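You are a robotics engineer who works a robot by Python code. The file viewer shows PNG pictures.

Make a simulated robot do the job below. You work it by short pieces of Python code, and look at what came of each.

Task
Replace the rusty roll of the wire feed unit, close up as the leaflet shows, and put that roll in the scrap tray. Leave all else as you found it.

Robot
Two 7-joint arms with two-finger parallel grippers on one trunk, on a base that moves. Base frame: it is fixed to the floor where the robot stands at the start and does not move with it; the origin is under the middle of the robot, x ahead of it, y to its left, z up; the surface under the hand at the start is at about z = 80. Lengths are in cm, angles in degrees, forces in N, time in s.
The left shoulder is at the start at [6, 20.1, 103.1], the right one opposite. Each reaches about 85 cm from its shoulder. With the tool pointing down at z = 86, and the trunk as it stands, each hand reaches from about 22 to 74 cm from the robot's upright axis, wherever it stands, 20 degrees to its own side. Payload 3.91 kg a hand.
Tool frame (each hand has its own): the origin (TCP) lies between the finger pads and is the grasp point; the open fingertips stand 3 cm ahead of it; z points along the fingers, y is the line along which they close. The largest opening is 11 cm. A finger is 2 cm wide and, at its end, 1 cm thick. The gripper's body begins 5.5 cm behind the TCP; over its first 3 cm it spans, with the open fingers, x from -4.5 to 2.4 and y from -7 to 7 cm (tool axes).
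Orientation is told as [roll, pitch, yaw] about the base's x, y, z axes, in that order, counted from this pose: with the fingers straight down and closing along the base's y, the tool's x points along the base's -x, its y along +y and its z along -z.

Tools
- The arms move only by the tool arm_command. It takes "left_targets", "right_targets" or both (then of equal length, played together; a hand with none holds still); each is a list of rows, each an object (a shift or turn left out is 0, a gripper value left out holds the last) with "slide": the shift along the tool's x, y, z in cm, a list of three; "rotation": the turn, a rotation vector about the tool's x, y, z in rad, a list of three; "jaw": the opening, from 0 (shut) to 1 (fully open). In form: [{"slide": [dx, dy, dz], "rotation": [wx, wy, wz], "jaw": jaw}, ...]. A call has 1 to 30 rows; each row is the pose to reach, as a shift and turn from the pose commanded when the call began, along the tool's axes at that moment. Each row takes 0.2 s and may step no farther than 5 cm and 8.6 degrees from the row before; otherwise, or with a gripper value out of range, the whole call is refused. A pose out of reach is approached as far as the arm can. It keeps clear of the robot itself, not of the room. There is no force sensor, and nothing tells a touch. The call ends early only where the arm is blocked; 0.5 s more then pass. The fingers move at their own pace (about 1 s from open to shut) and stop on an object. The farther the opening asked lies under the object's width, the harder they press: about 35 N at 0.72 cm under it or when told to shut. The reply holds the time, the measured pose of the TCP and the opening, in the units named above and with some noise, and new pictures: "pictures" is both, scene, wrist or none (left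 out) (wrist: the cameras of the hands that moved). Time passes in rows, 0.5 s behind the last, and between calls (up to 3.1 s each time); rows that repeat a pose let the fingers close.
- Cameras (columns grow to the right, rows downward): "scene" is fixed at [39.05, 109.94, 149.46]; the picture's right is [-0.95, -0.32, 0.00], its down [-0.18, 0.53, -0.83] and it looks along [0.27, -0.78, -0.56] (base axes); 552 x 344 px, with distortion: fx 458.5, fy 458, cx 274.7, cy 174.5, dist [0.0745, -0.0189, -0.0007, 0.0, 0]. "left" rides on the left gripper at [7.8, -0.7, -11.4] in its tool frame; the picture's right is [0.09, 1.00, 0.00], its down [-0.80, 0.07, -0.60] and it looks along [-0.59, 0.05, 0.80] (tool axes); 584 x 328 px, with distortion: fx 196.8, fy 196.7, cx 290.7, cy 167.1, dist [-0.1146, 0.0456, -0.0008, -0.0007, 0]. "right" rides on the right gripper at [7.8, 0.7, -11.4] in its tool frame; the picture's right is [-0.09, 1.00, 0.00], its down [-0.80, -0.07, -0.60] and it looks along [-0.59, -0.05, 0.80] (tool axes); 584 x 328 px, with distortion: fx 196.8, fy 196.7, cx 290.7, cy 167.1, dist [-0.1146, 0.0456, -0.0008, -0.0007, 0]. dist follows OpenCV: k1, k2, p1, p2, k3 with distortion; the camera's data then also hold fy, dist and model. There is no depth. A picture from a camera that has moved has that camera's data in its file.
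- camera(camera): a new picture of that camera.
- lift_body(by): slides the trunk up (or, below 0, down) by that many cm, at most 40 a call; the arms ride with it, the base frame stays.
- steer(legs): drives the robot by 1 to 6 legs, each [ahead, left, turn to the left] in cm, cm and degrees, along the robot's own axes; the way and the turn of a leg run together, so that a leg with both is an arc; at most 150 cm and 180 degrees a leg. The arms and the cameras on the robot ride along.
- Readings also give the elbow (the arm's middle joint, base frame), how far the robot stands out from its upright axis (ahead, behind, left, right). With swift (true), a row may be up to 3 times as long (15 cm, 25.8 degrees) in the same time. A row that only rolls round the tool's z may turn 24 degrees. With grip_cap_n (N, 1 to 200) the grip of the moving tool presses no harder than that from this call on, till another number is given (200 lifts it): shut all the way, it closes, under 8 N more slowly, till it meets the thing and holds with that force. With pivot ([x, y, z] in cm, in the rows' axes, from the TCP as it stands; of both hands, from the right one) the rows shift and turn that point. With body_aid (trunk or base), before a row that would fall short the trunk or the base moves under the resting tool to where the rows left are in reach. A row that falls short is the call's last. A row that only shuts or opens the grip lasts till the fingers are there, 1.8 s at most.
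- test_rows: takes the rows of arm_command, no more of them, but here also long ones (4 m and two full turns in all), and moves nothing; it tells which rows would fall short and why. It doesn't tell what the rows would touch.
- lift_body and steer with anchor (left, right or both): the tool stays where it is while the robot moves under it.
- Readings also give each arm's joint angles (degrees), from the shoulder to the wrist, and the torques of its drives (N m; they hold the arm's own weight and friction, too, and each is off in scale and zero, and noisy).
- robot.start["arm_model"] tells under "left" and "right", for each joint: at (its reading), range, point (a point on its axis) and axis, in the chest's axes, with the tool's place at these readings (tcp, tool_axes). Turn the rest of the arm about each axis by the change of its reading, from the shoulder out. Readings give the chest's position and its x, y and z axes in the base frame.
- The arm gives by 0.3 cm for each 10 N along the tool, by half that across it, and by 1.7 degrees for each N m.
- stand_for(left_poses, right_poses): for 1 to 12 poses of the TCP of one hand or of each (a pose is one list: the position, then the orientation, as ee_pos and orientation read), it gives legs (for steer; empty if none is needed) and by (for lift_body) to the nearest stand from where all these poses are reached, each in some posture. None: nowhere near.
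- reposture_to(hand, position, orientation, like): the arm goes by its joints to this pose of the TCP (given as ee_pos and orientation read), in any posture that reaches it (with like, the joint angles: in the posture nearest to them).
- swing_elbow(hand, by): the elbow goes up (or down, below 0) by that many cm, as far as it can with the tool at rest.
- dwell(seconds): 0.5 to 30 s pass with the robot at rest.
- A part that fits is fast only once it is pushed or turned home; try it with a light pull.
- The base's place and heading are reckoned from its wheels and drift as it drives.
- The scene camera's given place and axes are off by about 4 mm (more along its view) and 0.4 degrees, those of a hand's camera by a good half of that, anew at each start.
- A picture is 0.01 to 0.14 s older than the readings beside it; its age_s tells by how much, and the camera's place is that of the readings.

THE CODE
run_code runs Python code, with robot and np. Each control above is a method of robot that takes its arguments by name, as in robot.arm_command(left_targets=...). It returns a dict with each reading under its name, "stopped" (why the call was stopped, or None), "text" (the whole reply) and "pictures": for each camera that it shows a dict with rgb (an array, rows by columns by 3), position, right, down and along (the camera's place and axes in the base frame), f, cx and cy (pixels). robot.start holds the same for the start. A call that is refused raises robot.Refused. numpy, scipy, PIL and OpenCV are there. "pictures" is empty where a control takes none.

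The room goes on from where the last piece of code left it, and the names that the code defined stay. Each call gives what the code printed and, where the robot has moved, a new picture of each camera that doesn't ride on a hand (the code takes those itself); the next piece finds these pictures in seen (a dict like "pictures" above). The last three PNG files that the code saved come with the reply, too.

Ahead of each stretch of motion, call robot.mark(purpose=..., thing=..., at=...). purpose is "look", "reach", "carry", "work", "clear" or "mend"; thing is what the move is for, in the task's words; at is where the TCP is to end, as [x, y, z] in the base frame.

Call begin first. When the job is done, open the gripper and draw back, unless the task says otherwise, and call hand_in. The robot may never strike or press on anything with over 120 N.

Request:
begin()

```text
The code runs in /workdir/runs/start0.
t: 0.0
left_ee_pos: [37.0, 40.68, 111.33]
left_orientation: [0.0, 0.1, 0.0]
left_grip_width: 10.99
left_joint angles: [13.2, 1.8, -3.9, 87.9, -19.1, 84.5, -16.3]
left_joint torques: [-1.98, -9.55, 2.05, -5.18, -0.04, -0.01, 0.0]
left_elbow: [7.09, 31.57, 134.78]
right_ee_pos: [37.7, -1.25, 111.9]
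right_orientation: [0.0, 0.1, 0.0]
right_grip_width: 11.01
right_joint angles: [-44.6, 21.8, -4.3, 87.3, -13.6, 84.4, 43.4]
right_joint torques: [-3.56, -9.49, 1.25, -5.43, 0.03, 0.12, 0.09]
right_elbow: [14.75, -22.7, 135.74]
trunk travel left (down, up): [-47.5, 11.5]
robot x, y, heading: [0.11, 0.28, 0.0]
stands out: [43.0, 28.7, 47.7, 29.8]
chest position: [0.1, 0.11, 103.06]
chest axes: [[1.0, 0.0, -0.0013], [0.0, 1.0, -0.0008], [0.0013, 0.0008, 1.0]]
at 0 s; pictures: scene
```

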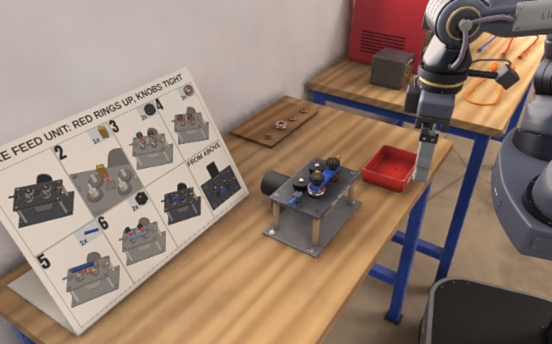

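```python
from PIL import Image
import cv2, json
print(robot.start.keys())
print(robot.start['arm_model'])
P={}
for c in ['scene','left','right']:
    r=robot.camera(camera=c)
    p=r['pictures'][c]; P[c]=p
    print(c,{k:v for k,v in p.items() if k!='rgb'})
    Image.fromarray(p['rgb']).resize((p['rgb'].shape[1]*3,p['rgb'].shape[0]*3),Image.LANCZOS).save(f'{c}0.png')
```

```text
dict_keys(['stopped', 'text', 't', 'left_ee_pos', 'left_orientation', 'left_grip_width', 'left_joint angles', 'left_joint torques', 'left_elbow', 'right_ee_pos', 'right_orientation', 'right_grip_width', 'right_joint angles', 'right_joint torques', 'right_elbow', 'trunk travel left (down, up)', 'robot x, y, heading', 'stands out', 'chest position', 'chest axes', 'pictures', 'arm_model'])
{'left': {'at': [13.25, 1.79, -3.88, 87.87, -19.09, 84.51, -16.25], 'range': [[-129.0, 129.0], [-84.0, 118.0], [-147.0, 147.0], [2.0, 152.0], [-164.0, 164.0], [-115.0, 115.0], [-172.0, 172.0]], 'point': [[5.89, 14.55, -15.08], [5.87, 20.06, 0.05], [6.16, 23.59, 9.55], [6.86, 31.84, 31.71], [16.4, 34.63, 30.77], [36.68, 40.54, 28.78], [36.69, 40.54, 21.78]], 'axis': [[-0.0012, 0.3421, 0.9397], [-0.2287, 0.9147, -0.3333], [-0.0292, -0.3487, -0.9368], [-0.294, 0.8987, -0.3254], [-0.9558, -0.2786, 0.0939], [-0.2798, 0.96, 0.0003], [-0.0016, -0.0008, 1.0]], 'slides': [False, False, False, False, False, False, False], 'tcp': [36.71, 40.55, 8.28], 'tool_axes': [[-1.0, 0.0001, -0.0016], [0.0001, 1.0, 0.0008], [0.0016, 0.0008, -1.0]]}, 'right': {'at': [-44.56, 21.76, -4.3, 87.3, -13.63, 84.4, 43.38], 'range': [[-129.0, 129.0], [-84.0, 118.0], [-147.0, 147.0], [2.0, 152.0], [-164.0, 164.0], [-115.0, 115.0], [-172.0, 172.0]], 'point': [[5.89, -14.69, -15.1], [5.87, -20.22, 0.01], [8.53, -20.98, 9.77], [14.76, -22.76, 32.53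], [21.99, -15.94, 31.57], [37.36, -1.45, 29.53], [37.37, -1.45, 22.53]], 'axis': [[0.0012, 0.3437, -0.9391], [-0.7019, 0.6692, 0.244], [0.2629, -0.0749, 0.9619], [-0.6503, 0.7228, 0.234], [0.7243, 0.6827, -0.0959], [-0.686, 0.7277, -0.0006], [0.0016, 0.0008, -1.0]], 'slides': [False, False, False, False, False, False, False], 'tcp': [37.39, -1.44, 9.03], 'tool_axes': [[-1.0, 0.0013, -0.0016], [0.0013, 1.0, 0.0008], [0.0016, 0.0008, -1.0]]}}
scene {'position': array([ 39.05, 109.94, 149.46]), 'right': array([-0.9473, -0.3203,  0.    ]), 'down': array([-0.1799,  0.532 , -0.8274]), 'along': array([ 0.2651, -0.7838, -0.5616]), 'f': 458.5, 'cx': 274.7, 'cy': 174.5, 'fy': 458.0, 'dist': array([ 0.0745, -0.0189, -0.0007,  0.    ,  0.    ]), 'model': 'radial', 'age_s': 0.082}
left {'position': array([ 29.19,  40.13, 122.58]), 'right': array([-8.840e-02,  9.961e-01,  6.000e-04]), 'down': array([0.8016, 0.0709, 0.5938]), 'along': array([ 0.5913,  0.053 , -0.8047]), 'f': 196.8, 'cx': 290.7, 'cy': 167.1, 'fy': 196.7, 'dist': array([-0.1146,  0.0456, -0.0008, -0.0007,  0.    ]), 'model': 'radial', 'age_s': 0.016}
right {'position': array([ 30.  ,  -0.54, 123.37]), 'right': array([ 0.0882,  0.9961, -0.0013]), 'down': array([ 0.8013, -0.0702,  0.5941]), 'along': array([ 0.5918, -0.0535, -0.8043]), 'f': 196.8, 'cx': 290.7, 'cy': 167.1, 'fy': 196.7, 'dist': array([-0.1146,  0.0456, -0.0008, -0.0007,  0.    ]), 'model': 'radial', 'age_s': 0.022}
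at 0 s; pictures: scene0.png, left0.png, right0.png
```

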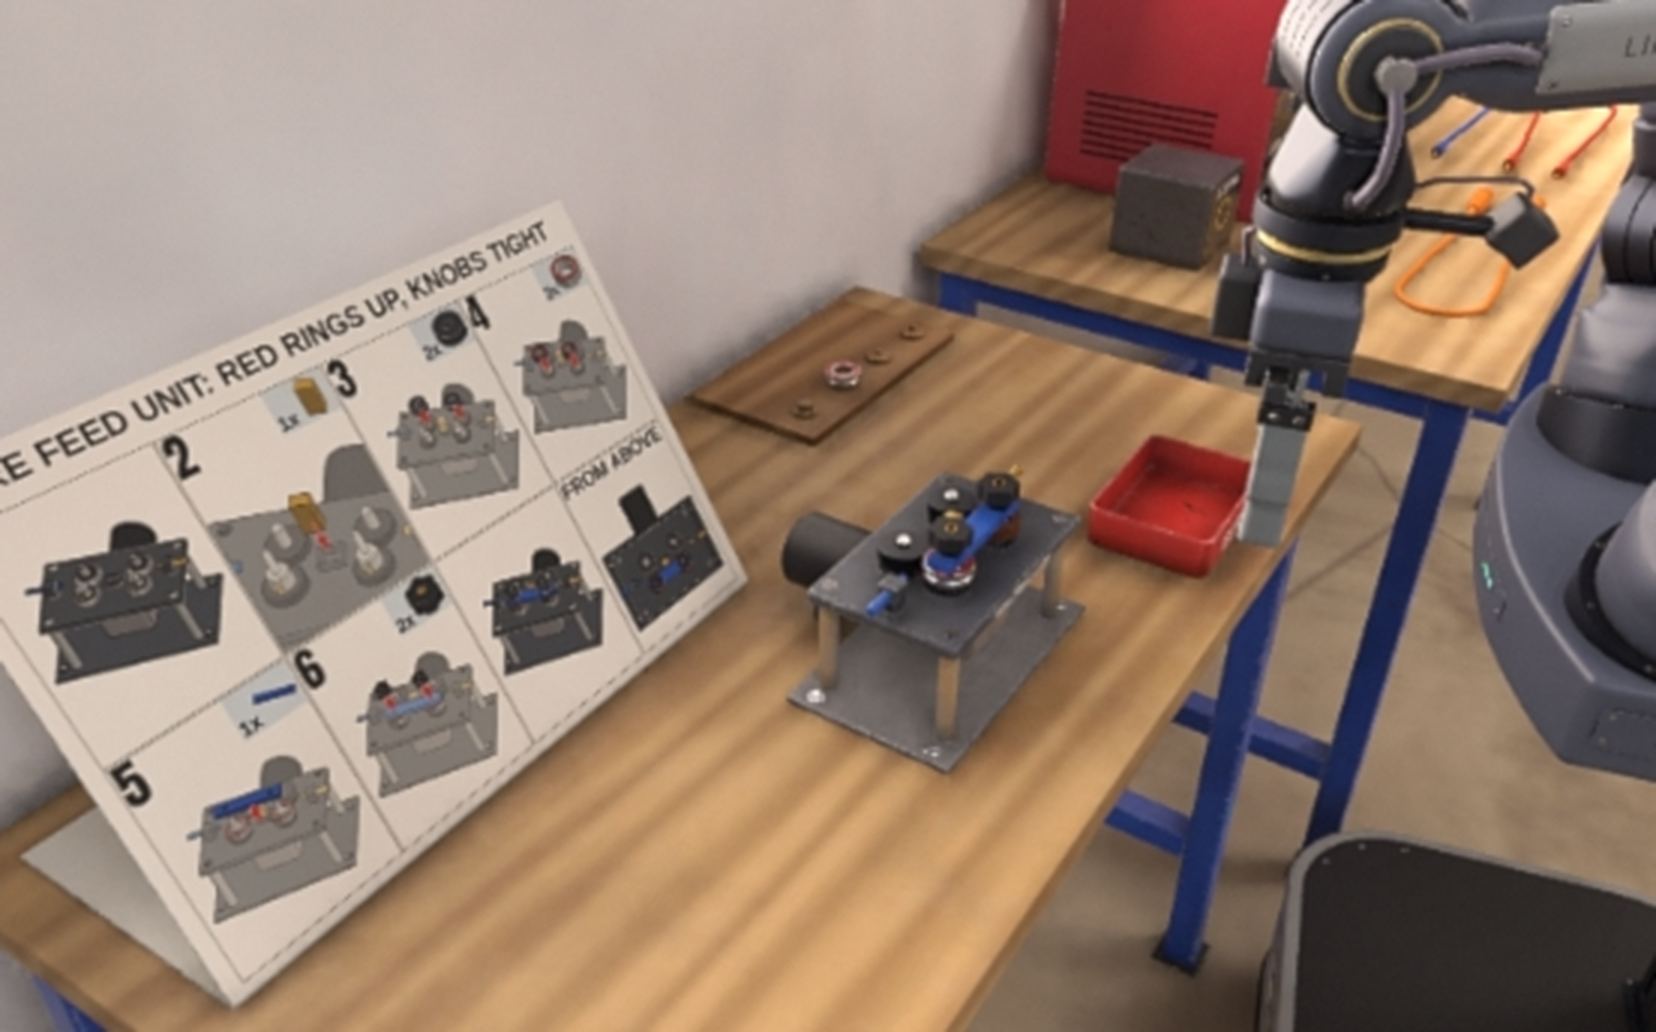

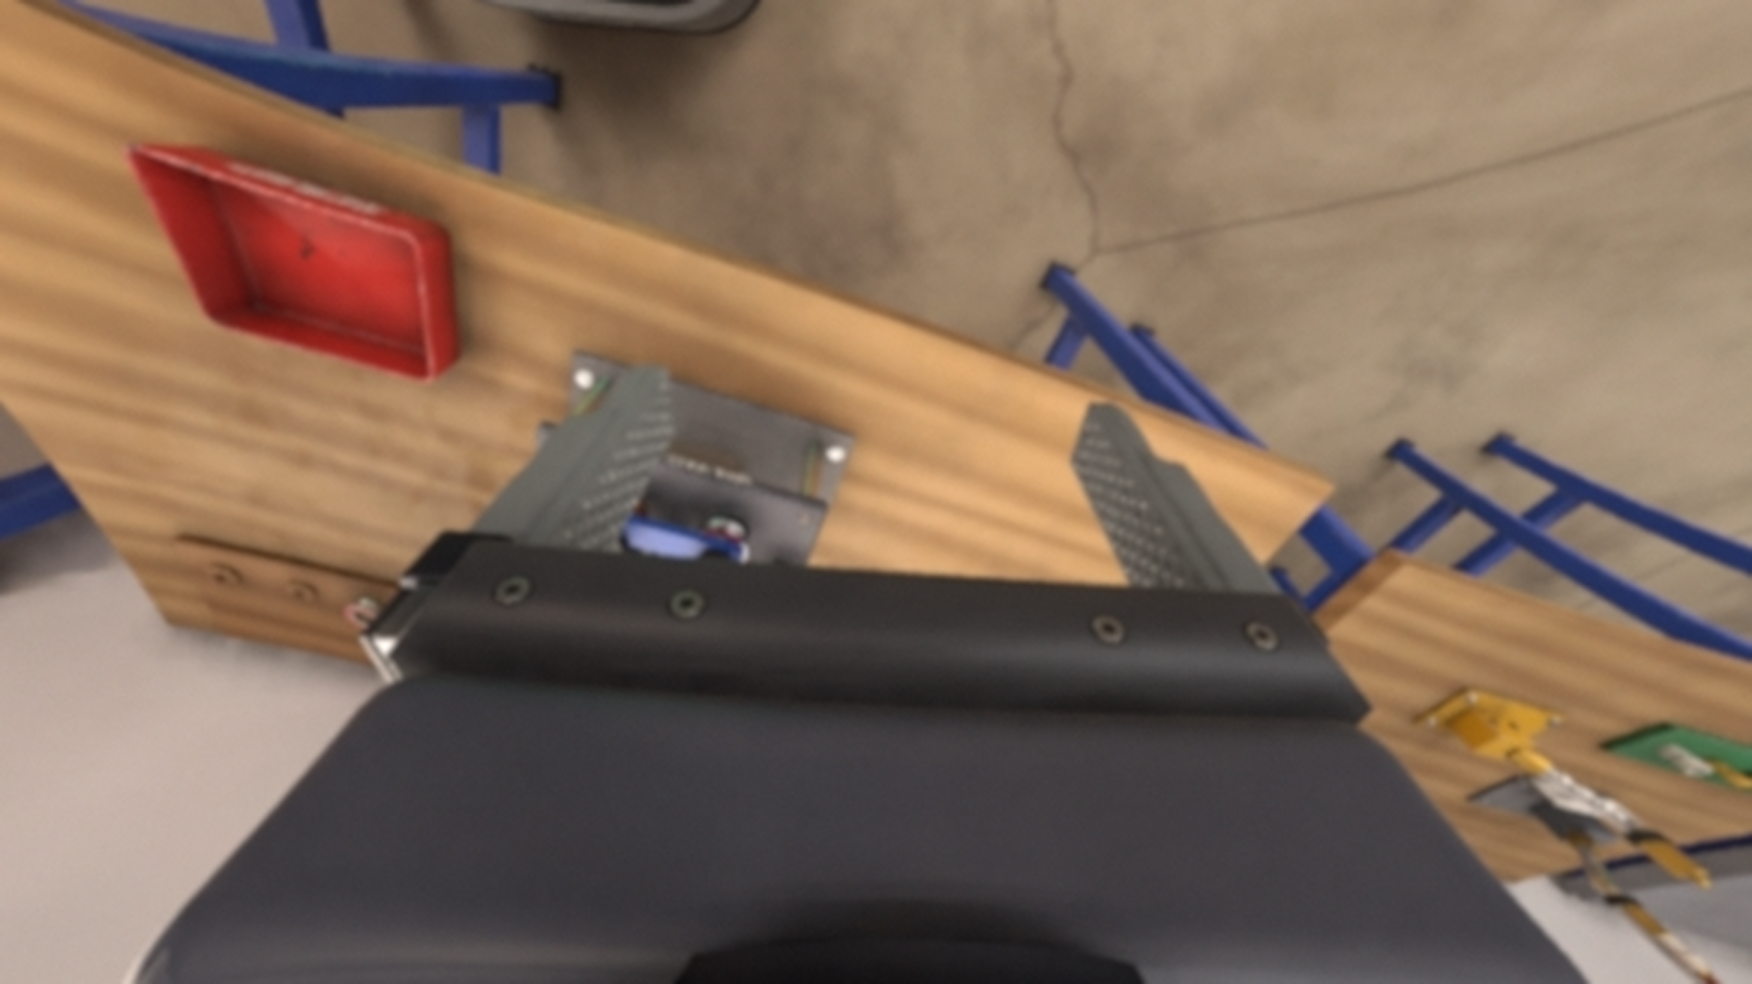

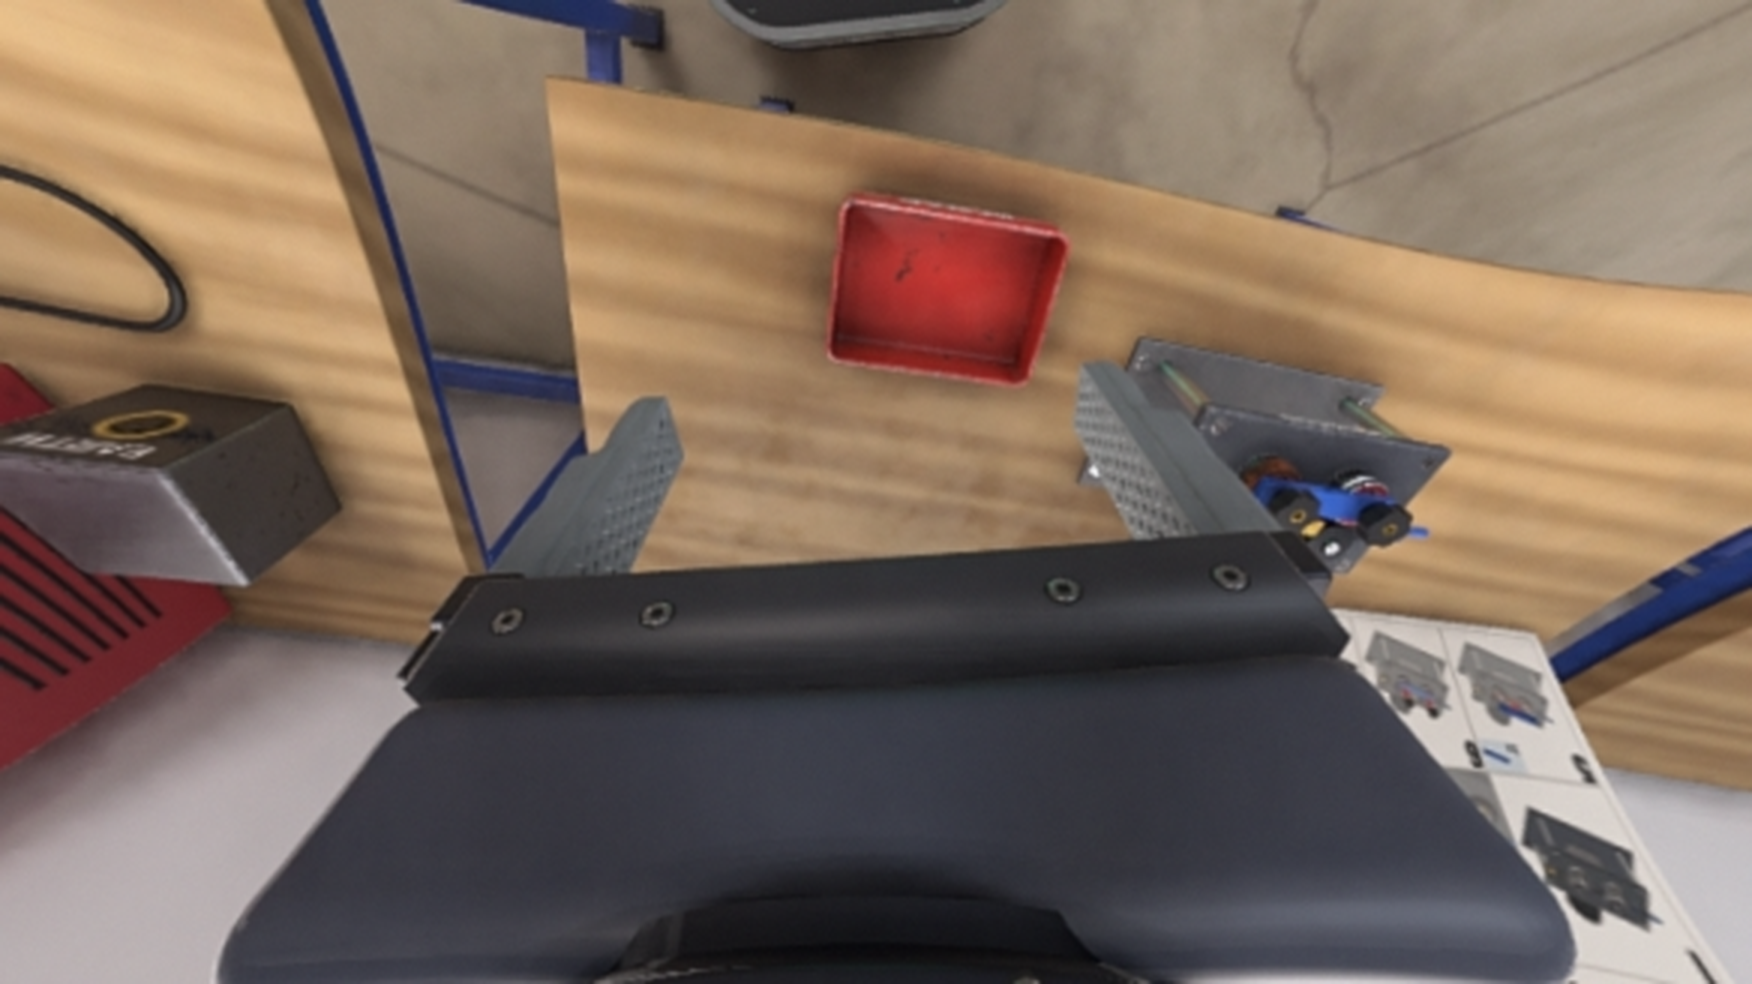

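```python
def grab(c,n=6):
    ims=[];ps=[]
    for i in range(n):
        p=robot.camera(camera=c)['pictures'][c]; ims.append(p['rgb'].astype(np.float32)); ps.append(p)
    q=dict(ps[-1]); q['rgb']=np.mean(ims,0)
    for k in ['position','right','down','along']:
        q[k]=np.mean([p[k] for p in ps],0)
    return q
def crop(p,x0,y0,x1,y1,s,name,grid=False,gamma=1.0):
    im=np.clip(p['rgb'] if isinstance(p,dict) else p,0,255).astype(np.float32)
    im=255*(im/255)**gamma
    # pixel centres: u = x0 + (X+0.5)/s - 0.5
    c=cv2.resize(im[y0:y1,x0:x1],None,fx=s,fy=s,interpolation=cv2.INTER_CUBIC)
    c=np.ascontiguousarray(np.clip(c,0,255).astype(np.uint8))
    if grid:
        for u in range((x0//grid+1)*grid,x1,grid):
            X=int((u-x0+0.5)*s); cv2.line(c,(X,0),(X,12),(255,255,0),1); cv2.putText(c,str(u),(X-12,26),0,0.45,(255,255,0),1)
        for v in range((y0//grid+1)*grid,y1,grid):
            Y=int((v-y0+0.5)*s); cv2.line(c,(0,Y),(12,Y),(255,255,0),1); cv2.putText(c,str(v),(14,Y+4),0,0.45,(255,255,0),1)
    Image.fromarray(c).save(name)
    return c
S0=grab('scene',12)
crop(S0,0,60,260,340,5,'a.png')
crop(S0,250,140,380,265,10,'b.png',10)
crop(S0,220,85,330,155,12,'c.png',10)
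```

```text
at 0 s; pictures: a.png, b.png, c.png
```

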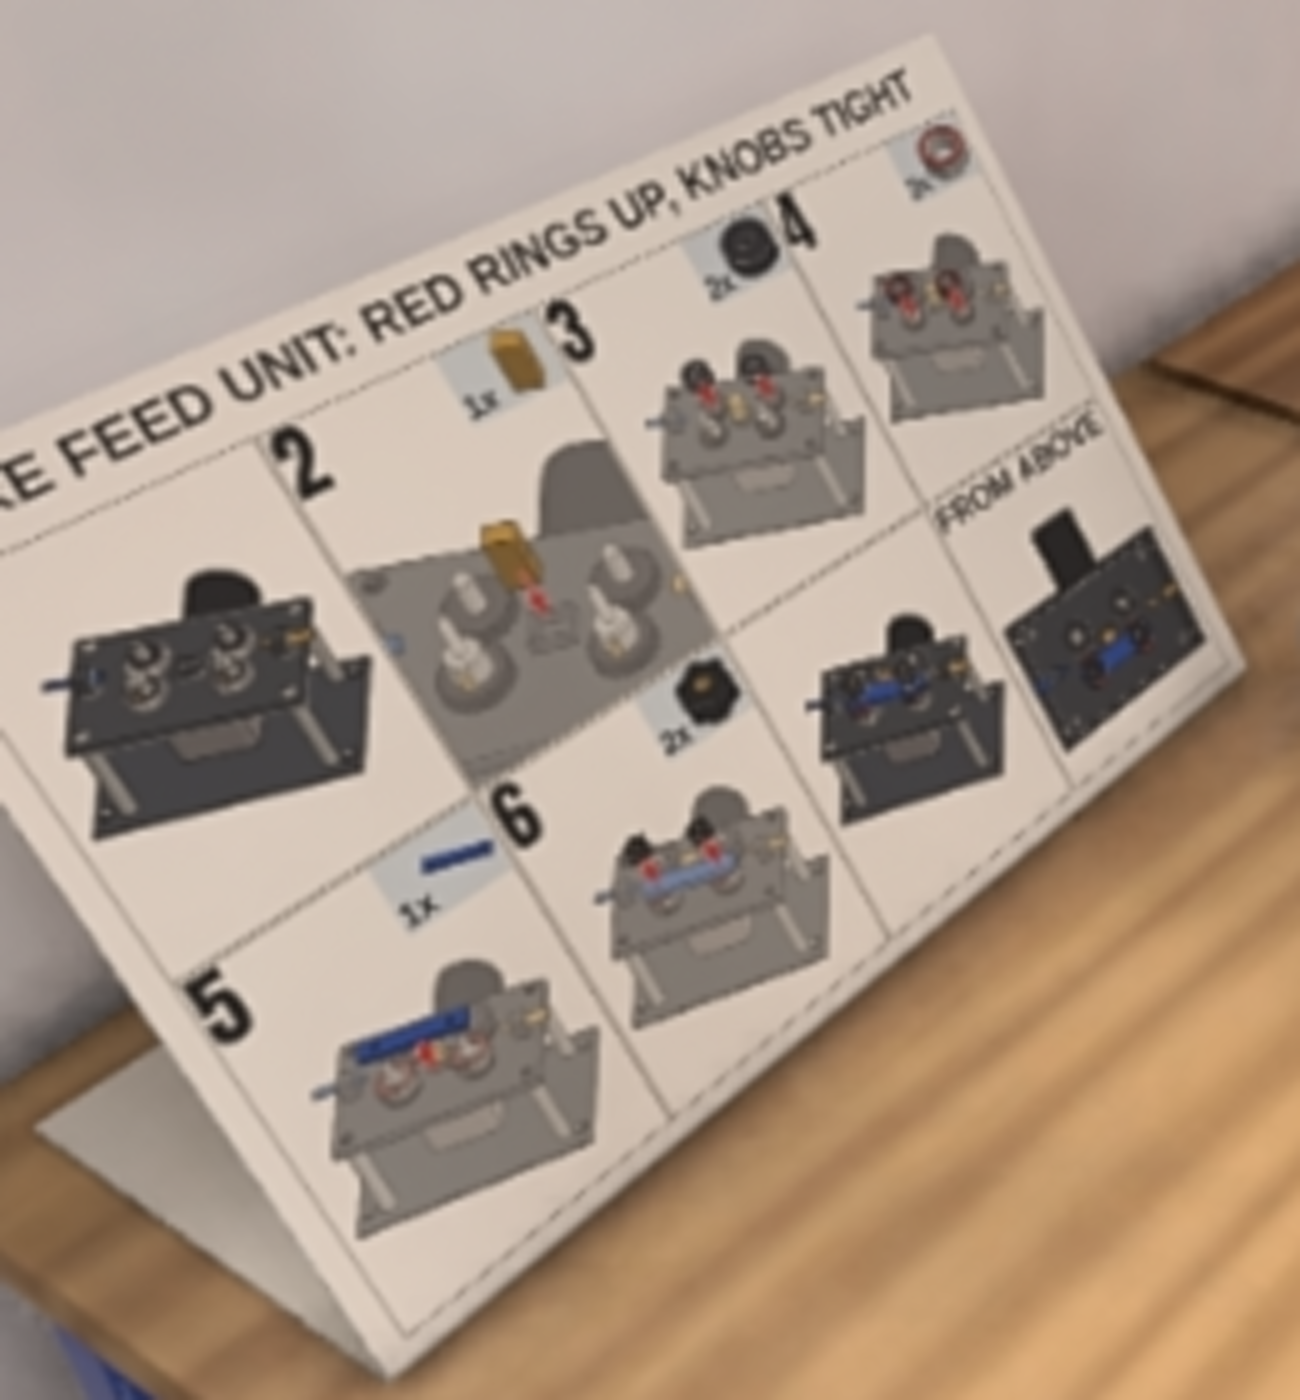

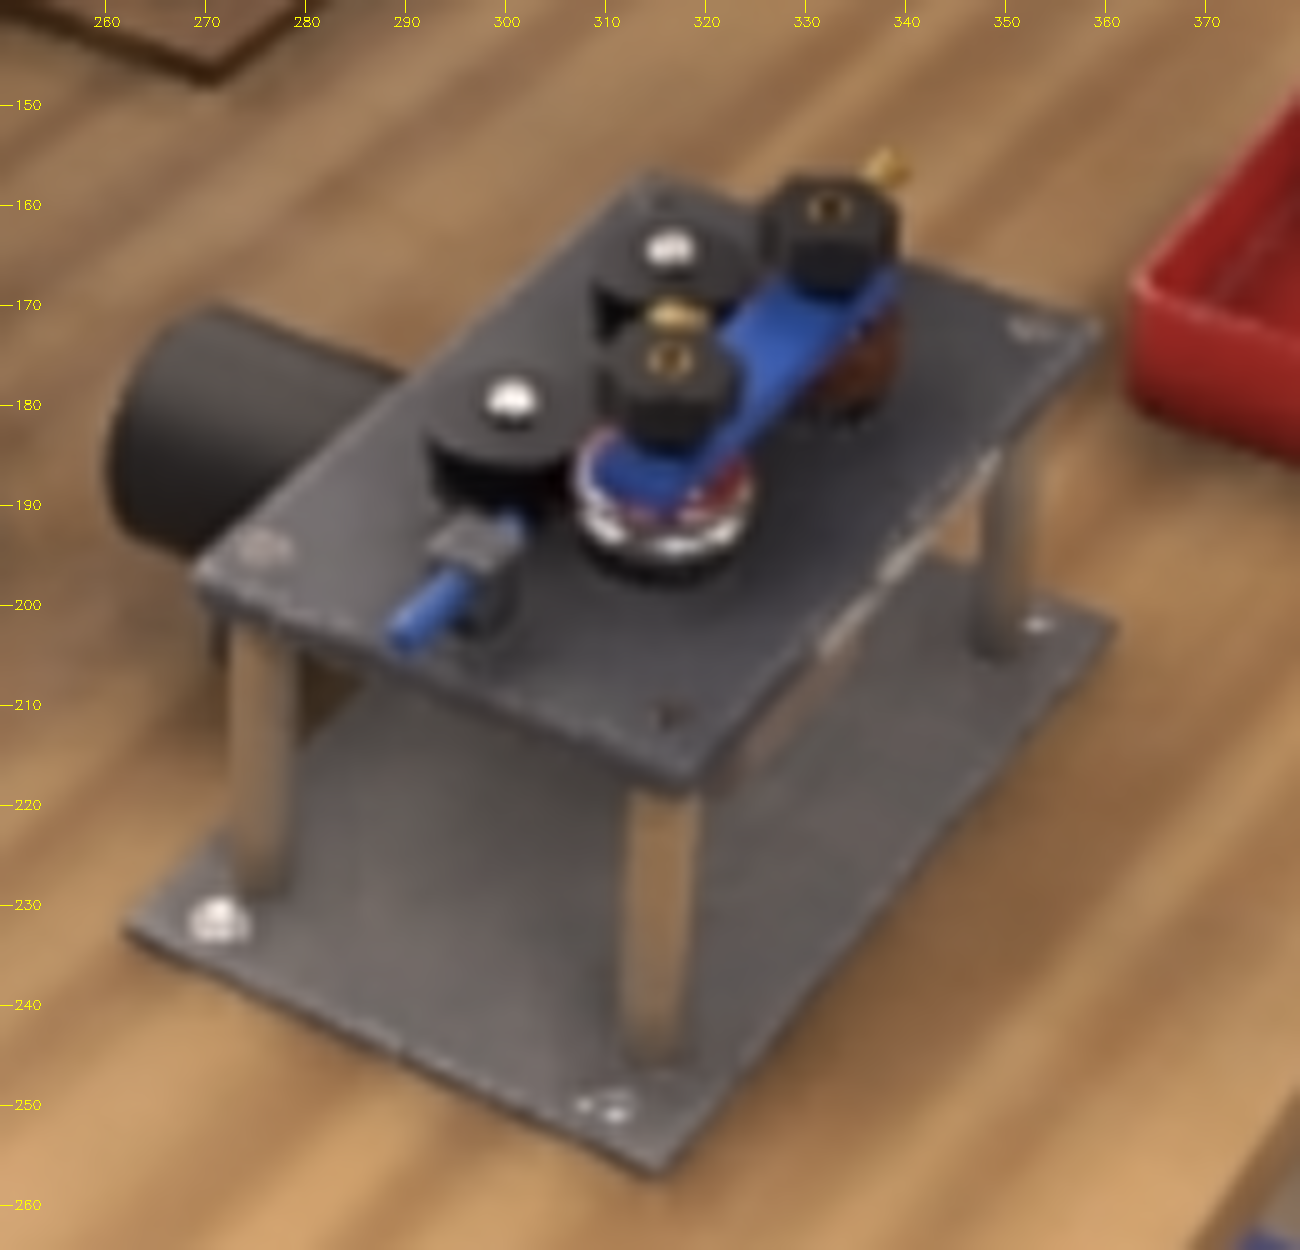

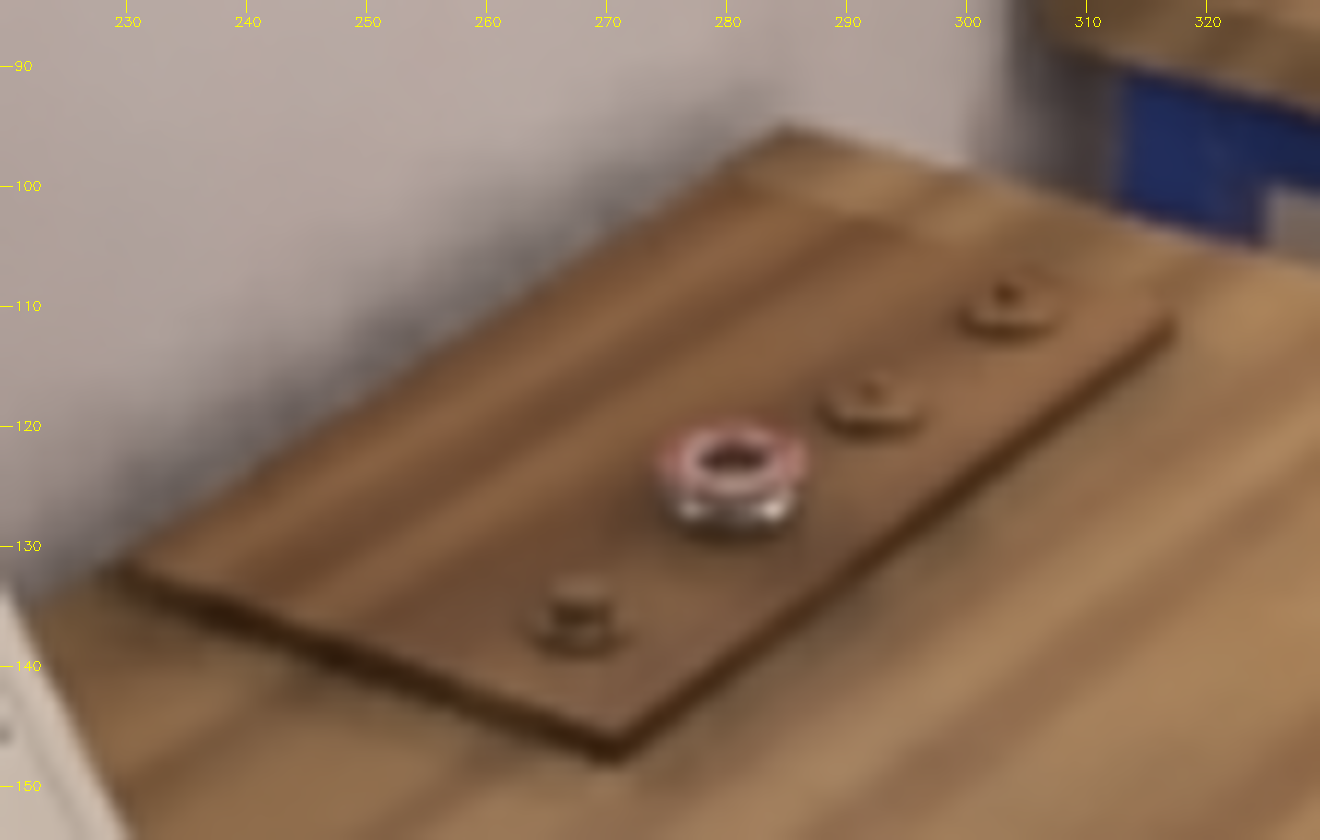

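```python
from scipy.spatial.transform import Rotation as Rot
from scipy.optimize import least_squares
def KD(p): return np.array([[p['f'],0,p['cx']],[0,p['fy'],p['cy']],[0,0,1.]]),np.array(p['dist'],float)
def RC(p):
    M=np.array([p['right'],p['down'],p['along']],float)
    U,_,Vt=np.linalg.svd(M); return U@Vt
def proj(p,X):
    X=np.atleast_2d(np.array(X,float)); c=(X-p['position'])@RC(p).T
    x=c[:,0]/c[:,2]; y=c[:,1]/c[:,2]; k1,k2,p1,p2,k3=p['dist']; r2=x*x+y*y
    rad=1+k1*r2+k2*r2**2+k3*r2**3
    xd=x*rad+2*p1*x*y+p2*(r2+2*x*x); yd=y*rad+p1*(r2+2*y*y)+2*p2*x*y
    return np.stack([p['f']*xd+p['cx'],p['fy']*yd+p['cy']],1)
def ray(p,u,v):
    K,D=KD(p)
    xy=cv2.undistortPointsIter(np.array([[[u,v]]],float),K,D,None,None,(3,100,1e-10))[0,0]
    d=RC(p).T@np.array([xy[0],xy[1],1]); return d/np.linalg.norm(d)
def onz(p,u,v,z):
    d=ray(p,u,v); return p['position']+d*(z-p['position'][2])/d[2]
def tri(obs):
    A=np.zeros((3,3));b=np.zeros(3)
    for p,u,v in obs:
        d=ray(p,u,v);M=np.eye(3)-np.outer(d,d);A+=M;b+=M@p['position']
    X=np.linalg.solve(A,b)
    return X,[np.round(proj(p,X)[0]-[u,v],2) for p,u,v in obs]
np.set_printoptions(precision=2,suppress=True)
R0=grab('right',10); L0=grab('left',10)
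crop(R0,350,100,500,210,9,'b.png',10)
crop(L0,40,100,300,220,6,'c.png',10)
# rectify leaflet
src=np.float32([[186.5,67],[249,193],[78,336],[-48,176]])
H=cv2.getPerspectiveTransform(src,np.float32([[1800,0],[1800,1100],[0,1100],[0,0]]))
Image.fromarray(np.clip(cv2.warpPerspective(S0['rgb'],H,(1800,1100),flags=cv2.INTER_CUBIC),0,255).astype(np.uint8)).save('a.png')
```

```text
at 0 s; pictures: b.png, c.png, a.png
```

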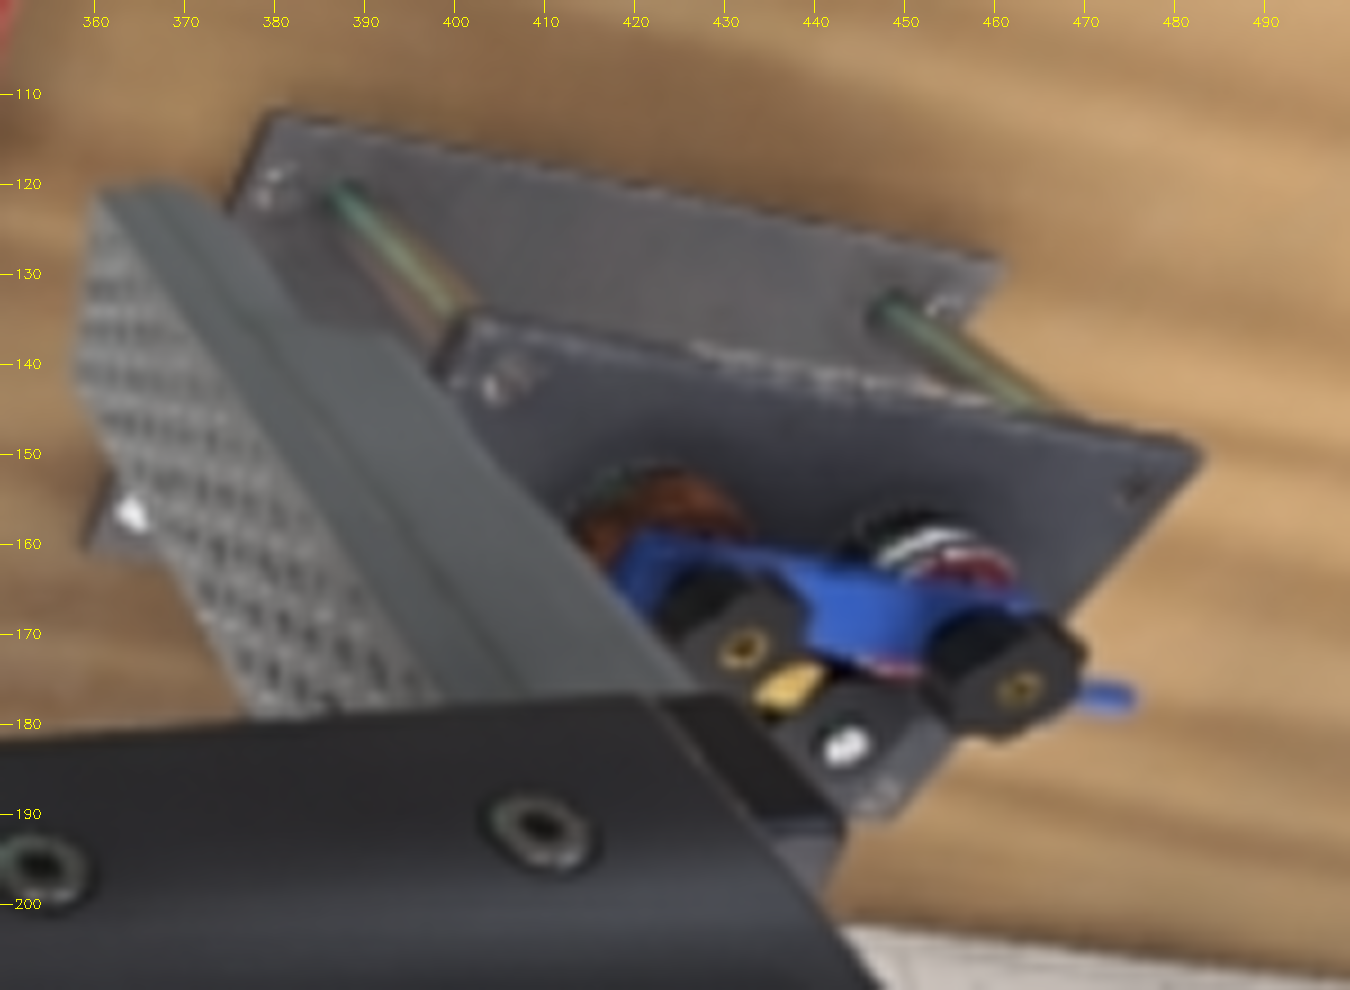

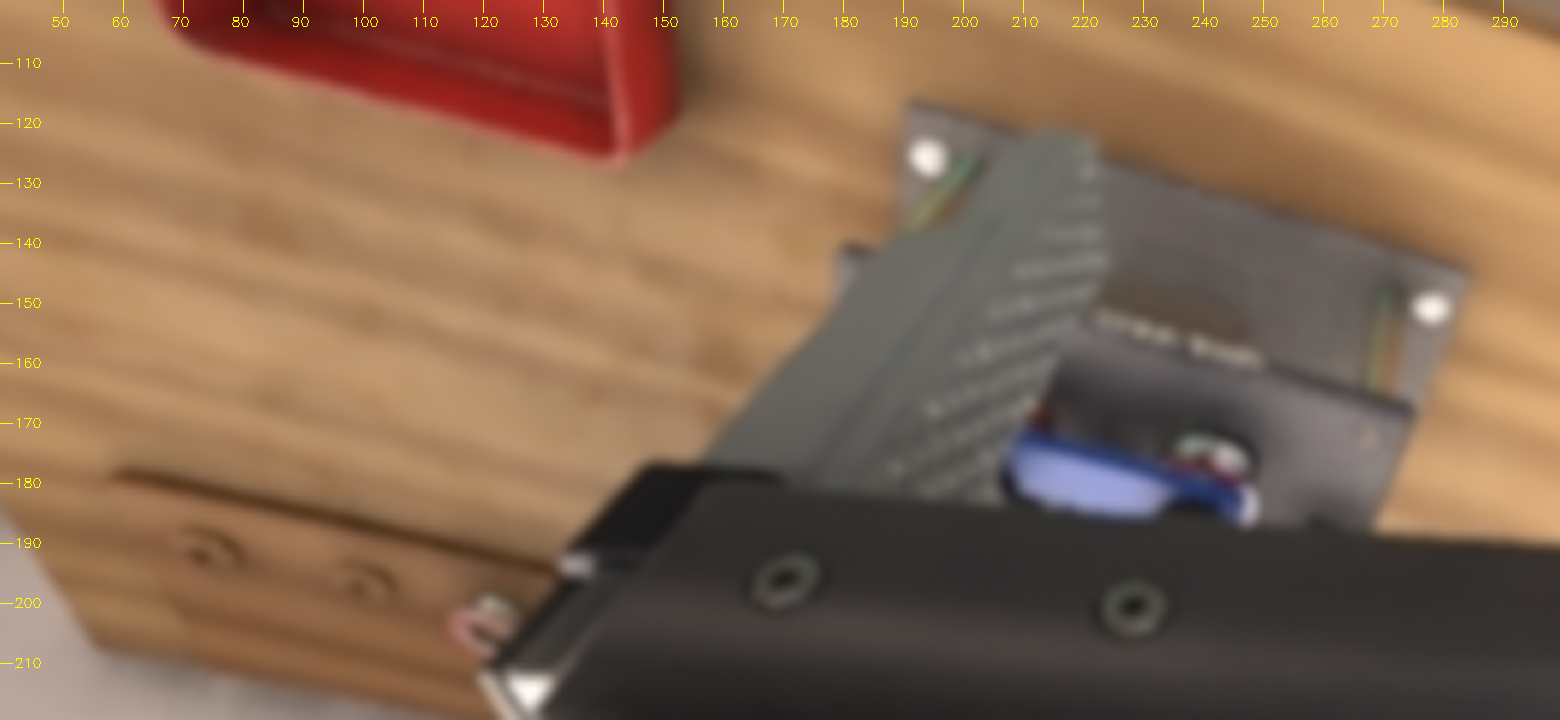

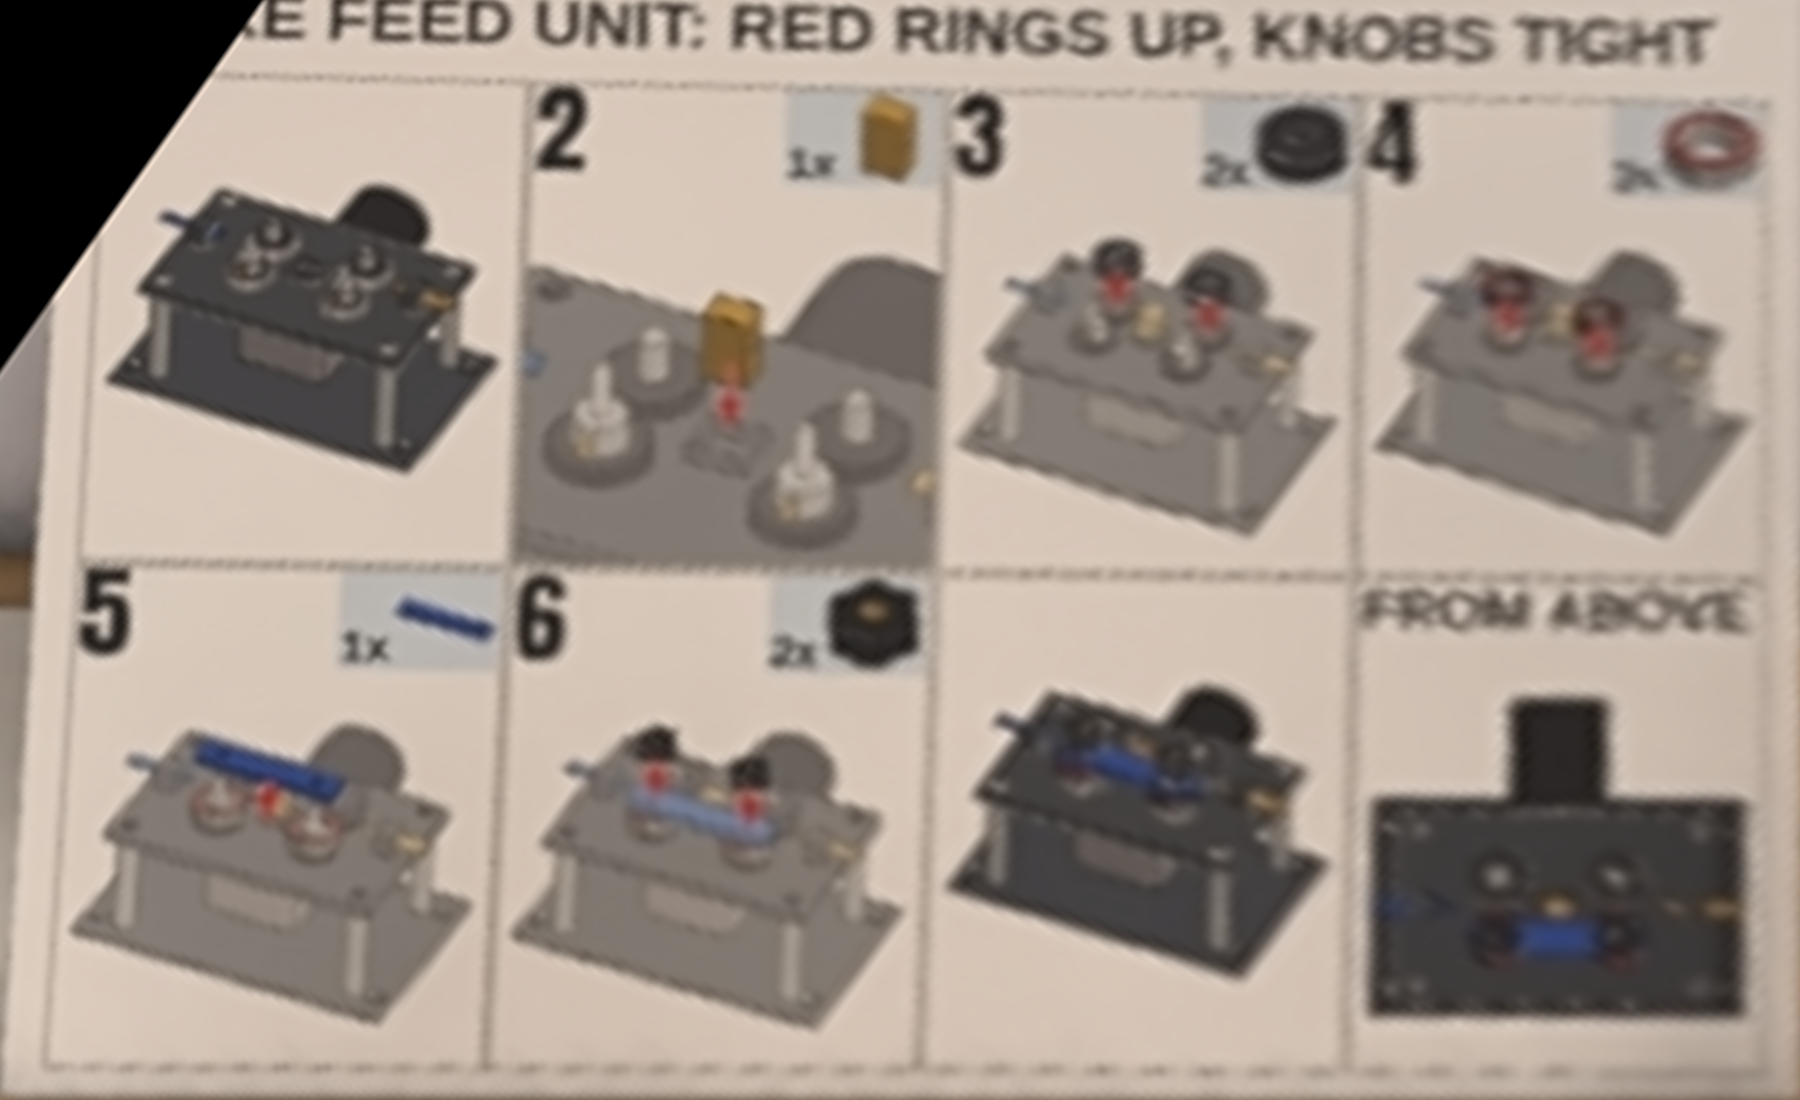

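```python
def T(name,obs):
    X,e=tri(obs); print(name,X,e); return X
kR=T('knobR',[(S0,332.4,160.3),(R0,432.1,171.6)])
kL=T('knobL',[(S0,316.6,175.5),(R0,462.8,176.1)])
T('pinL',[(S0,300.6,179.3),(R0,443.6,182.4)])
T('top corner nearL',[(S0,318.5,217),(R0,483,150),(L0,275,168.5)])
T('top corner nearR',[(S0,360,172),(R0,401.5,135),(L0,180,141)])
T('base corner nearL',[(S0,315.5,256),(R0,461,129),(L0,284.5,145)])
T('base corner nearR',[(S0,361.5,202),(R0,379.5,112.5),(L0,190.5,116.5)])
T('roll new',[(S0,280.6,122.7),(L0,120.5,204.5)])
T('peg far',[(S0,303.5,108),(L0,73,192.5)])
T('peg2',[(S0,292,116),(L0,99.5,197)])
for n,(u,v) in dict(a=(270.5,146.5),b=(317,110.5),c=(229,131),d=(280,99)).items(): print('board',n,onz(S0,u,v,80.6))
for n,(u,v) in dict(a=(267.5,134.5),b=(280.6,122.7),c=(292,116),d=(303.5,108)).items(): print('peg',n,onz(S0,u,v,82))
for n,(u,v) in dict(a=(282,66),b=(356,78),c=(343,127),d=(276,119)).items(): print('tray',n,onz(R0,u,v,84.5))
for n,(u,v) in dict(a=(186.5,67),b=(249,193),c=(78,336)).items(): print('leaf',n,onz(S0,u,v,80))
for n,(u,v) in dict(a=(453,143),b=(285,95),c=(320,343)).items(): print('table',n,onz(S0,u,v,80))
crop(S0,60,160,150,225,14,'a.png')
```

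```text
knobR [54.4  24.59 95.  ] [array([0.16, 0.16]), array([-0.04,  0.26])]
knobL [56.2  31.55 95.01] [array([0.24, 0.23]), array([-0.06,  0.34])]
pinL [59.89 30.58 92.57] [array([0.24, 0.25]), array([-0.05,  0.34])]
top corner nearL [53.83 38.8  89.88] [array([-0.47,  0.8 ]), array([1.31, 0.2 ]), array([-1.26, -0.26])]
top corner nearR [48.87 19.8  89.75] [array([-1.04,  1.11]), array([ 1.26, -0.01]), array([-2.37, -0.43])]
base corner nearL [53.46 40.5  80.64] [array([-0.05,  1.  ]), array([0.92, 0.26]), array([-1.15, -0.01])]
base corner nearR [47.69 18.5  80.52] [array([-0.67,  0.35]), array([ 0.56, -0.23]), array([-0.99, -0.29])]
roll new [77.29 -8.94 83.56] [array([0.16, 0.85]), array([-0.69,  0.71])]
peg far [ 73.5  -21.23  83.35] [array([0.13, 0.97]), array([-1.19,  0.85])]
peg2 [ 75.54 -15.28  82.87] [array([0.25, 1.39]), array([-1.32,  1.19])]
board a [77.42  0.34 80.6 ]
board b [ 70.36 -27.    80.6 ]
board c [92.7  -4.42 80.6 ]
board d [ 84.96 -31.66  80.6 ]
peg a [79.8  -3.81 82.  ]
peg b [ 78.42 -12.26  82.  ]
peg c [ 76.37 -17.81  82.  ]
peg d [ 74.44 -24.6   82.  ]
tray a [35.71 -2.68 84.5 ]
tray b [38.86 11.   84.5 ]
tray c [48.87  9.07 84.5 ]
tray d [45.86 -5.08 84.5 ]
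leaf a [130.96 -49.52  80.  ]
leaf b [75.34 23.04 80.  ]
leaf c [88.31 71.84 80.  ]
table a [ 27.08 -19.68  80.  ]
table b [ 84.71 -36.68  80.  ]
table c [47.64 59.95 80.  ]
at 0 s; pictures: a.png
```

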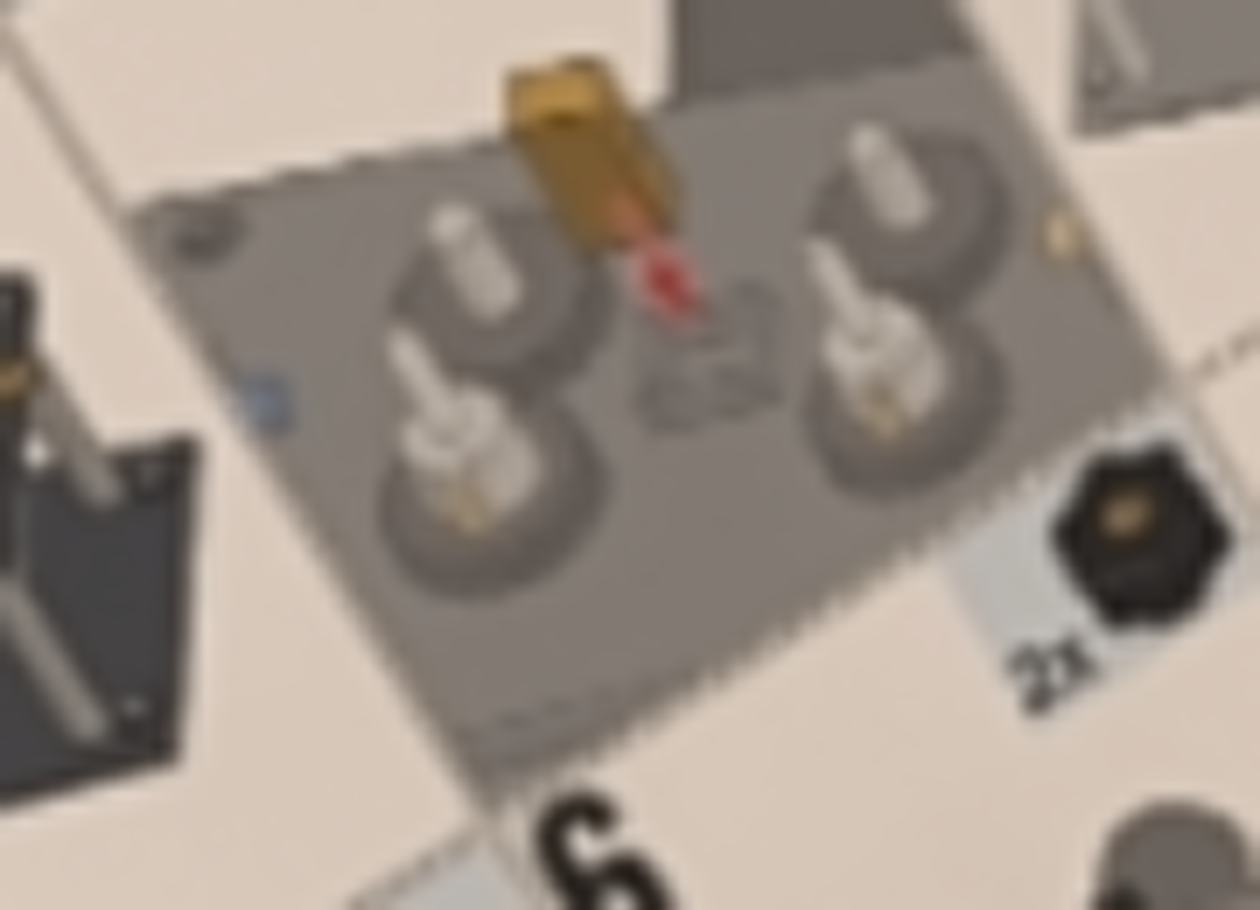

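```python
th=np.radians(-14.5); U=np.array([np.cos(th),np.sin(th),0]); V=np.array([-np.sin(th),np.cos(th),0])
def uv(X): return np.array([X@U,X@V,X[2]])
print('leg',onz(S0,393,318,0),uv(onz(S0,393,318,0)), onz(R0,258,35,0), onz(L0,180,29,0))
print('leg left',uv(onz(L0,352,92,0)),uv(onz(R0,430,71,0)))
for z in [20,25,30,35]:
    print(z,'base front R',onz(R0,275,16,z),'L',onz(L0,235,10,z),'S',onz(S0,433,290,z),onz(S0,455,278,z))
print('trunk front', [ (y,(lambda d: S0['position']+d*(y-S0['position'][1])/d[1])(ray(S0,492,180))) for y in [0,10]])
rp=[[54.4,24.6,97,0,0,-14.5],[56.2,31.5,97,0,0,-14.5],[77.3,-9,85,0,0,-14.5],[42.3,3,88,0,0,-14.5],[77.3,-9,95,0,0,-14.5],[56.2,31.5,104,0,0,-14.5]]
lp=[[55.3,28,96,0,0,75],[50,48,105,0,0,75]]
print(robot.stand_for(right_poses=rp,left_poses=lp)['text'])
print(robot.stand_for(right_poses=rp)['text'])
```

```text
leg [ 33.12 -18.06   0.  ] [36.59 -9.19  0.  ] [ 31.27 -18.43   0.  ] [ 33.44 -18.56   0.  ]
leg left [36.52 92.89  0.  ] [34.53 92.64  0.  ]
20 base front R [24.67 -6.97 20.  ] L [24.22 16.09 20.  ] S [ 21.71 -18.28  20.  ] [ 14.33 -27.02  20.  ]
25 base front R [24.93 -6.66 25.  ] L [24.46 17.26 25.  ] S [ 22.38 -13.33  25.  ] [ 15.28 -21.74  25.  ]
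30 base front R [25.19 -6.35 30.  ] L [24.7  18.43 30.  ] S [23.05 -8.38 30.  ] [ 16.24 -16.45  30.  ]
35 base front R [25.44 -6.04 35.  ] L [24.95 19.6  35.  ] S [23.72 -3.42 35.  ] [ 17.19 -11.16  35.  ]
trunk front [(0, array([17.79,  0.  , 81.68])), (10, array([19.72, 10.  , 87.84]))]
legs: [[22.5, 15.0, 0.0], [0.0, 0.0, -15.0]]
by: 10.0
legs: [[7.5, 7.5, 0.0], [0.0, 0.0, 30.0]]
by: 10.0
at 0 s; pictures: scene
```

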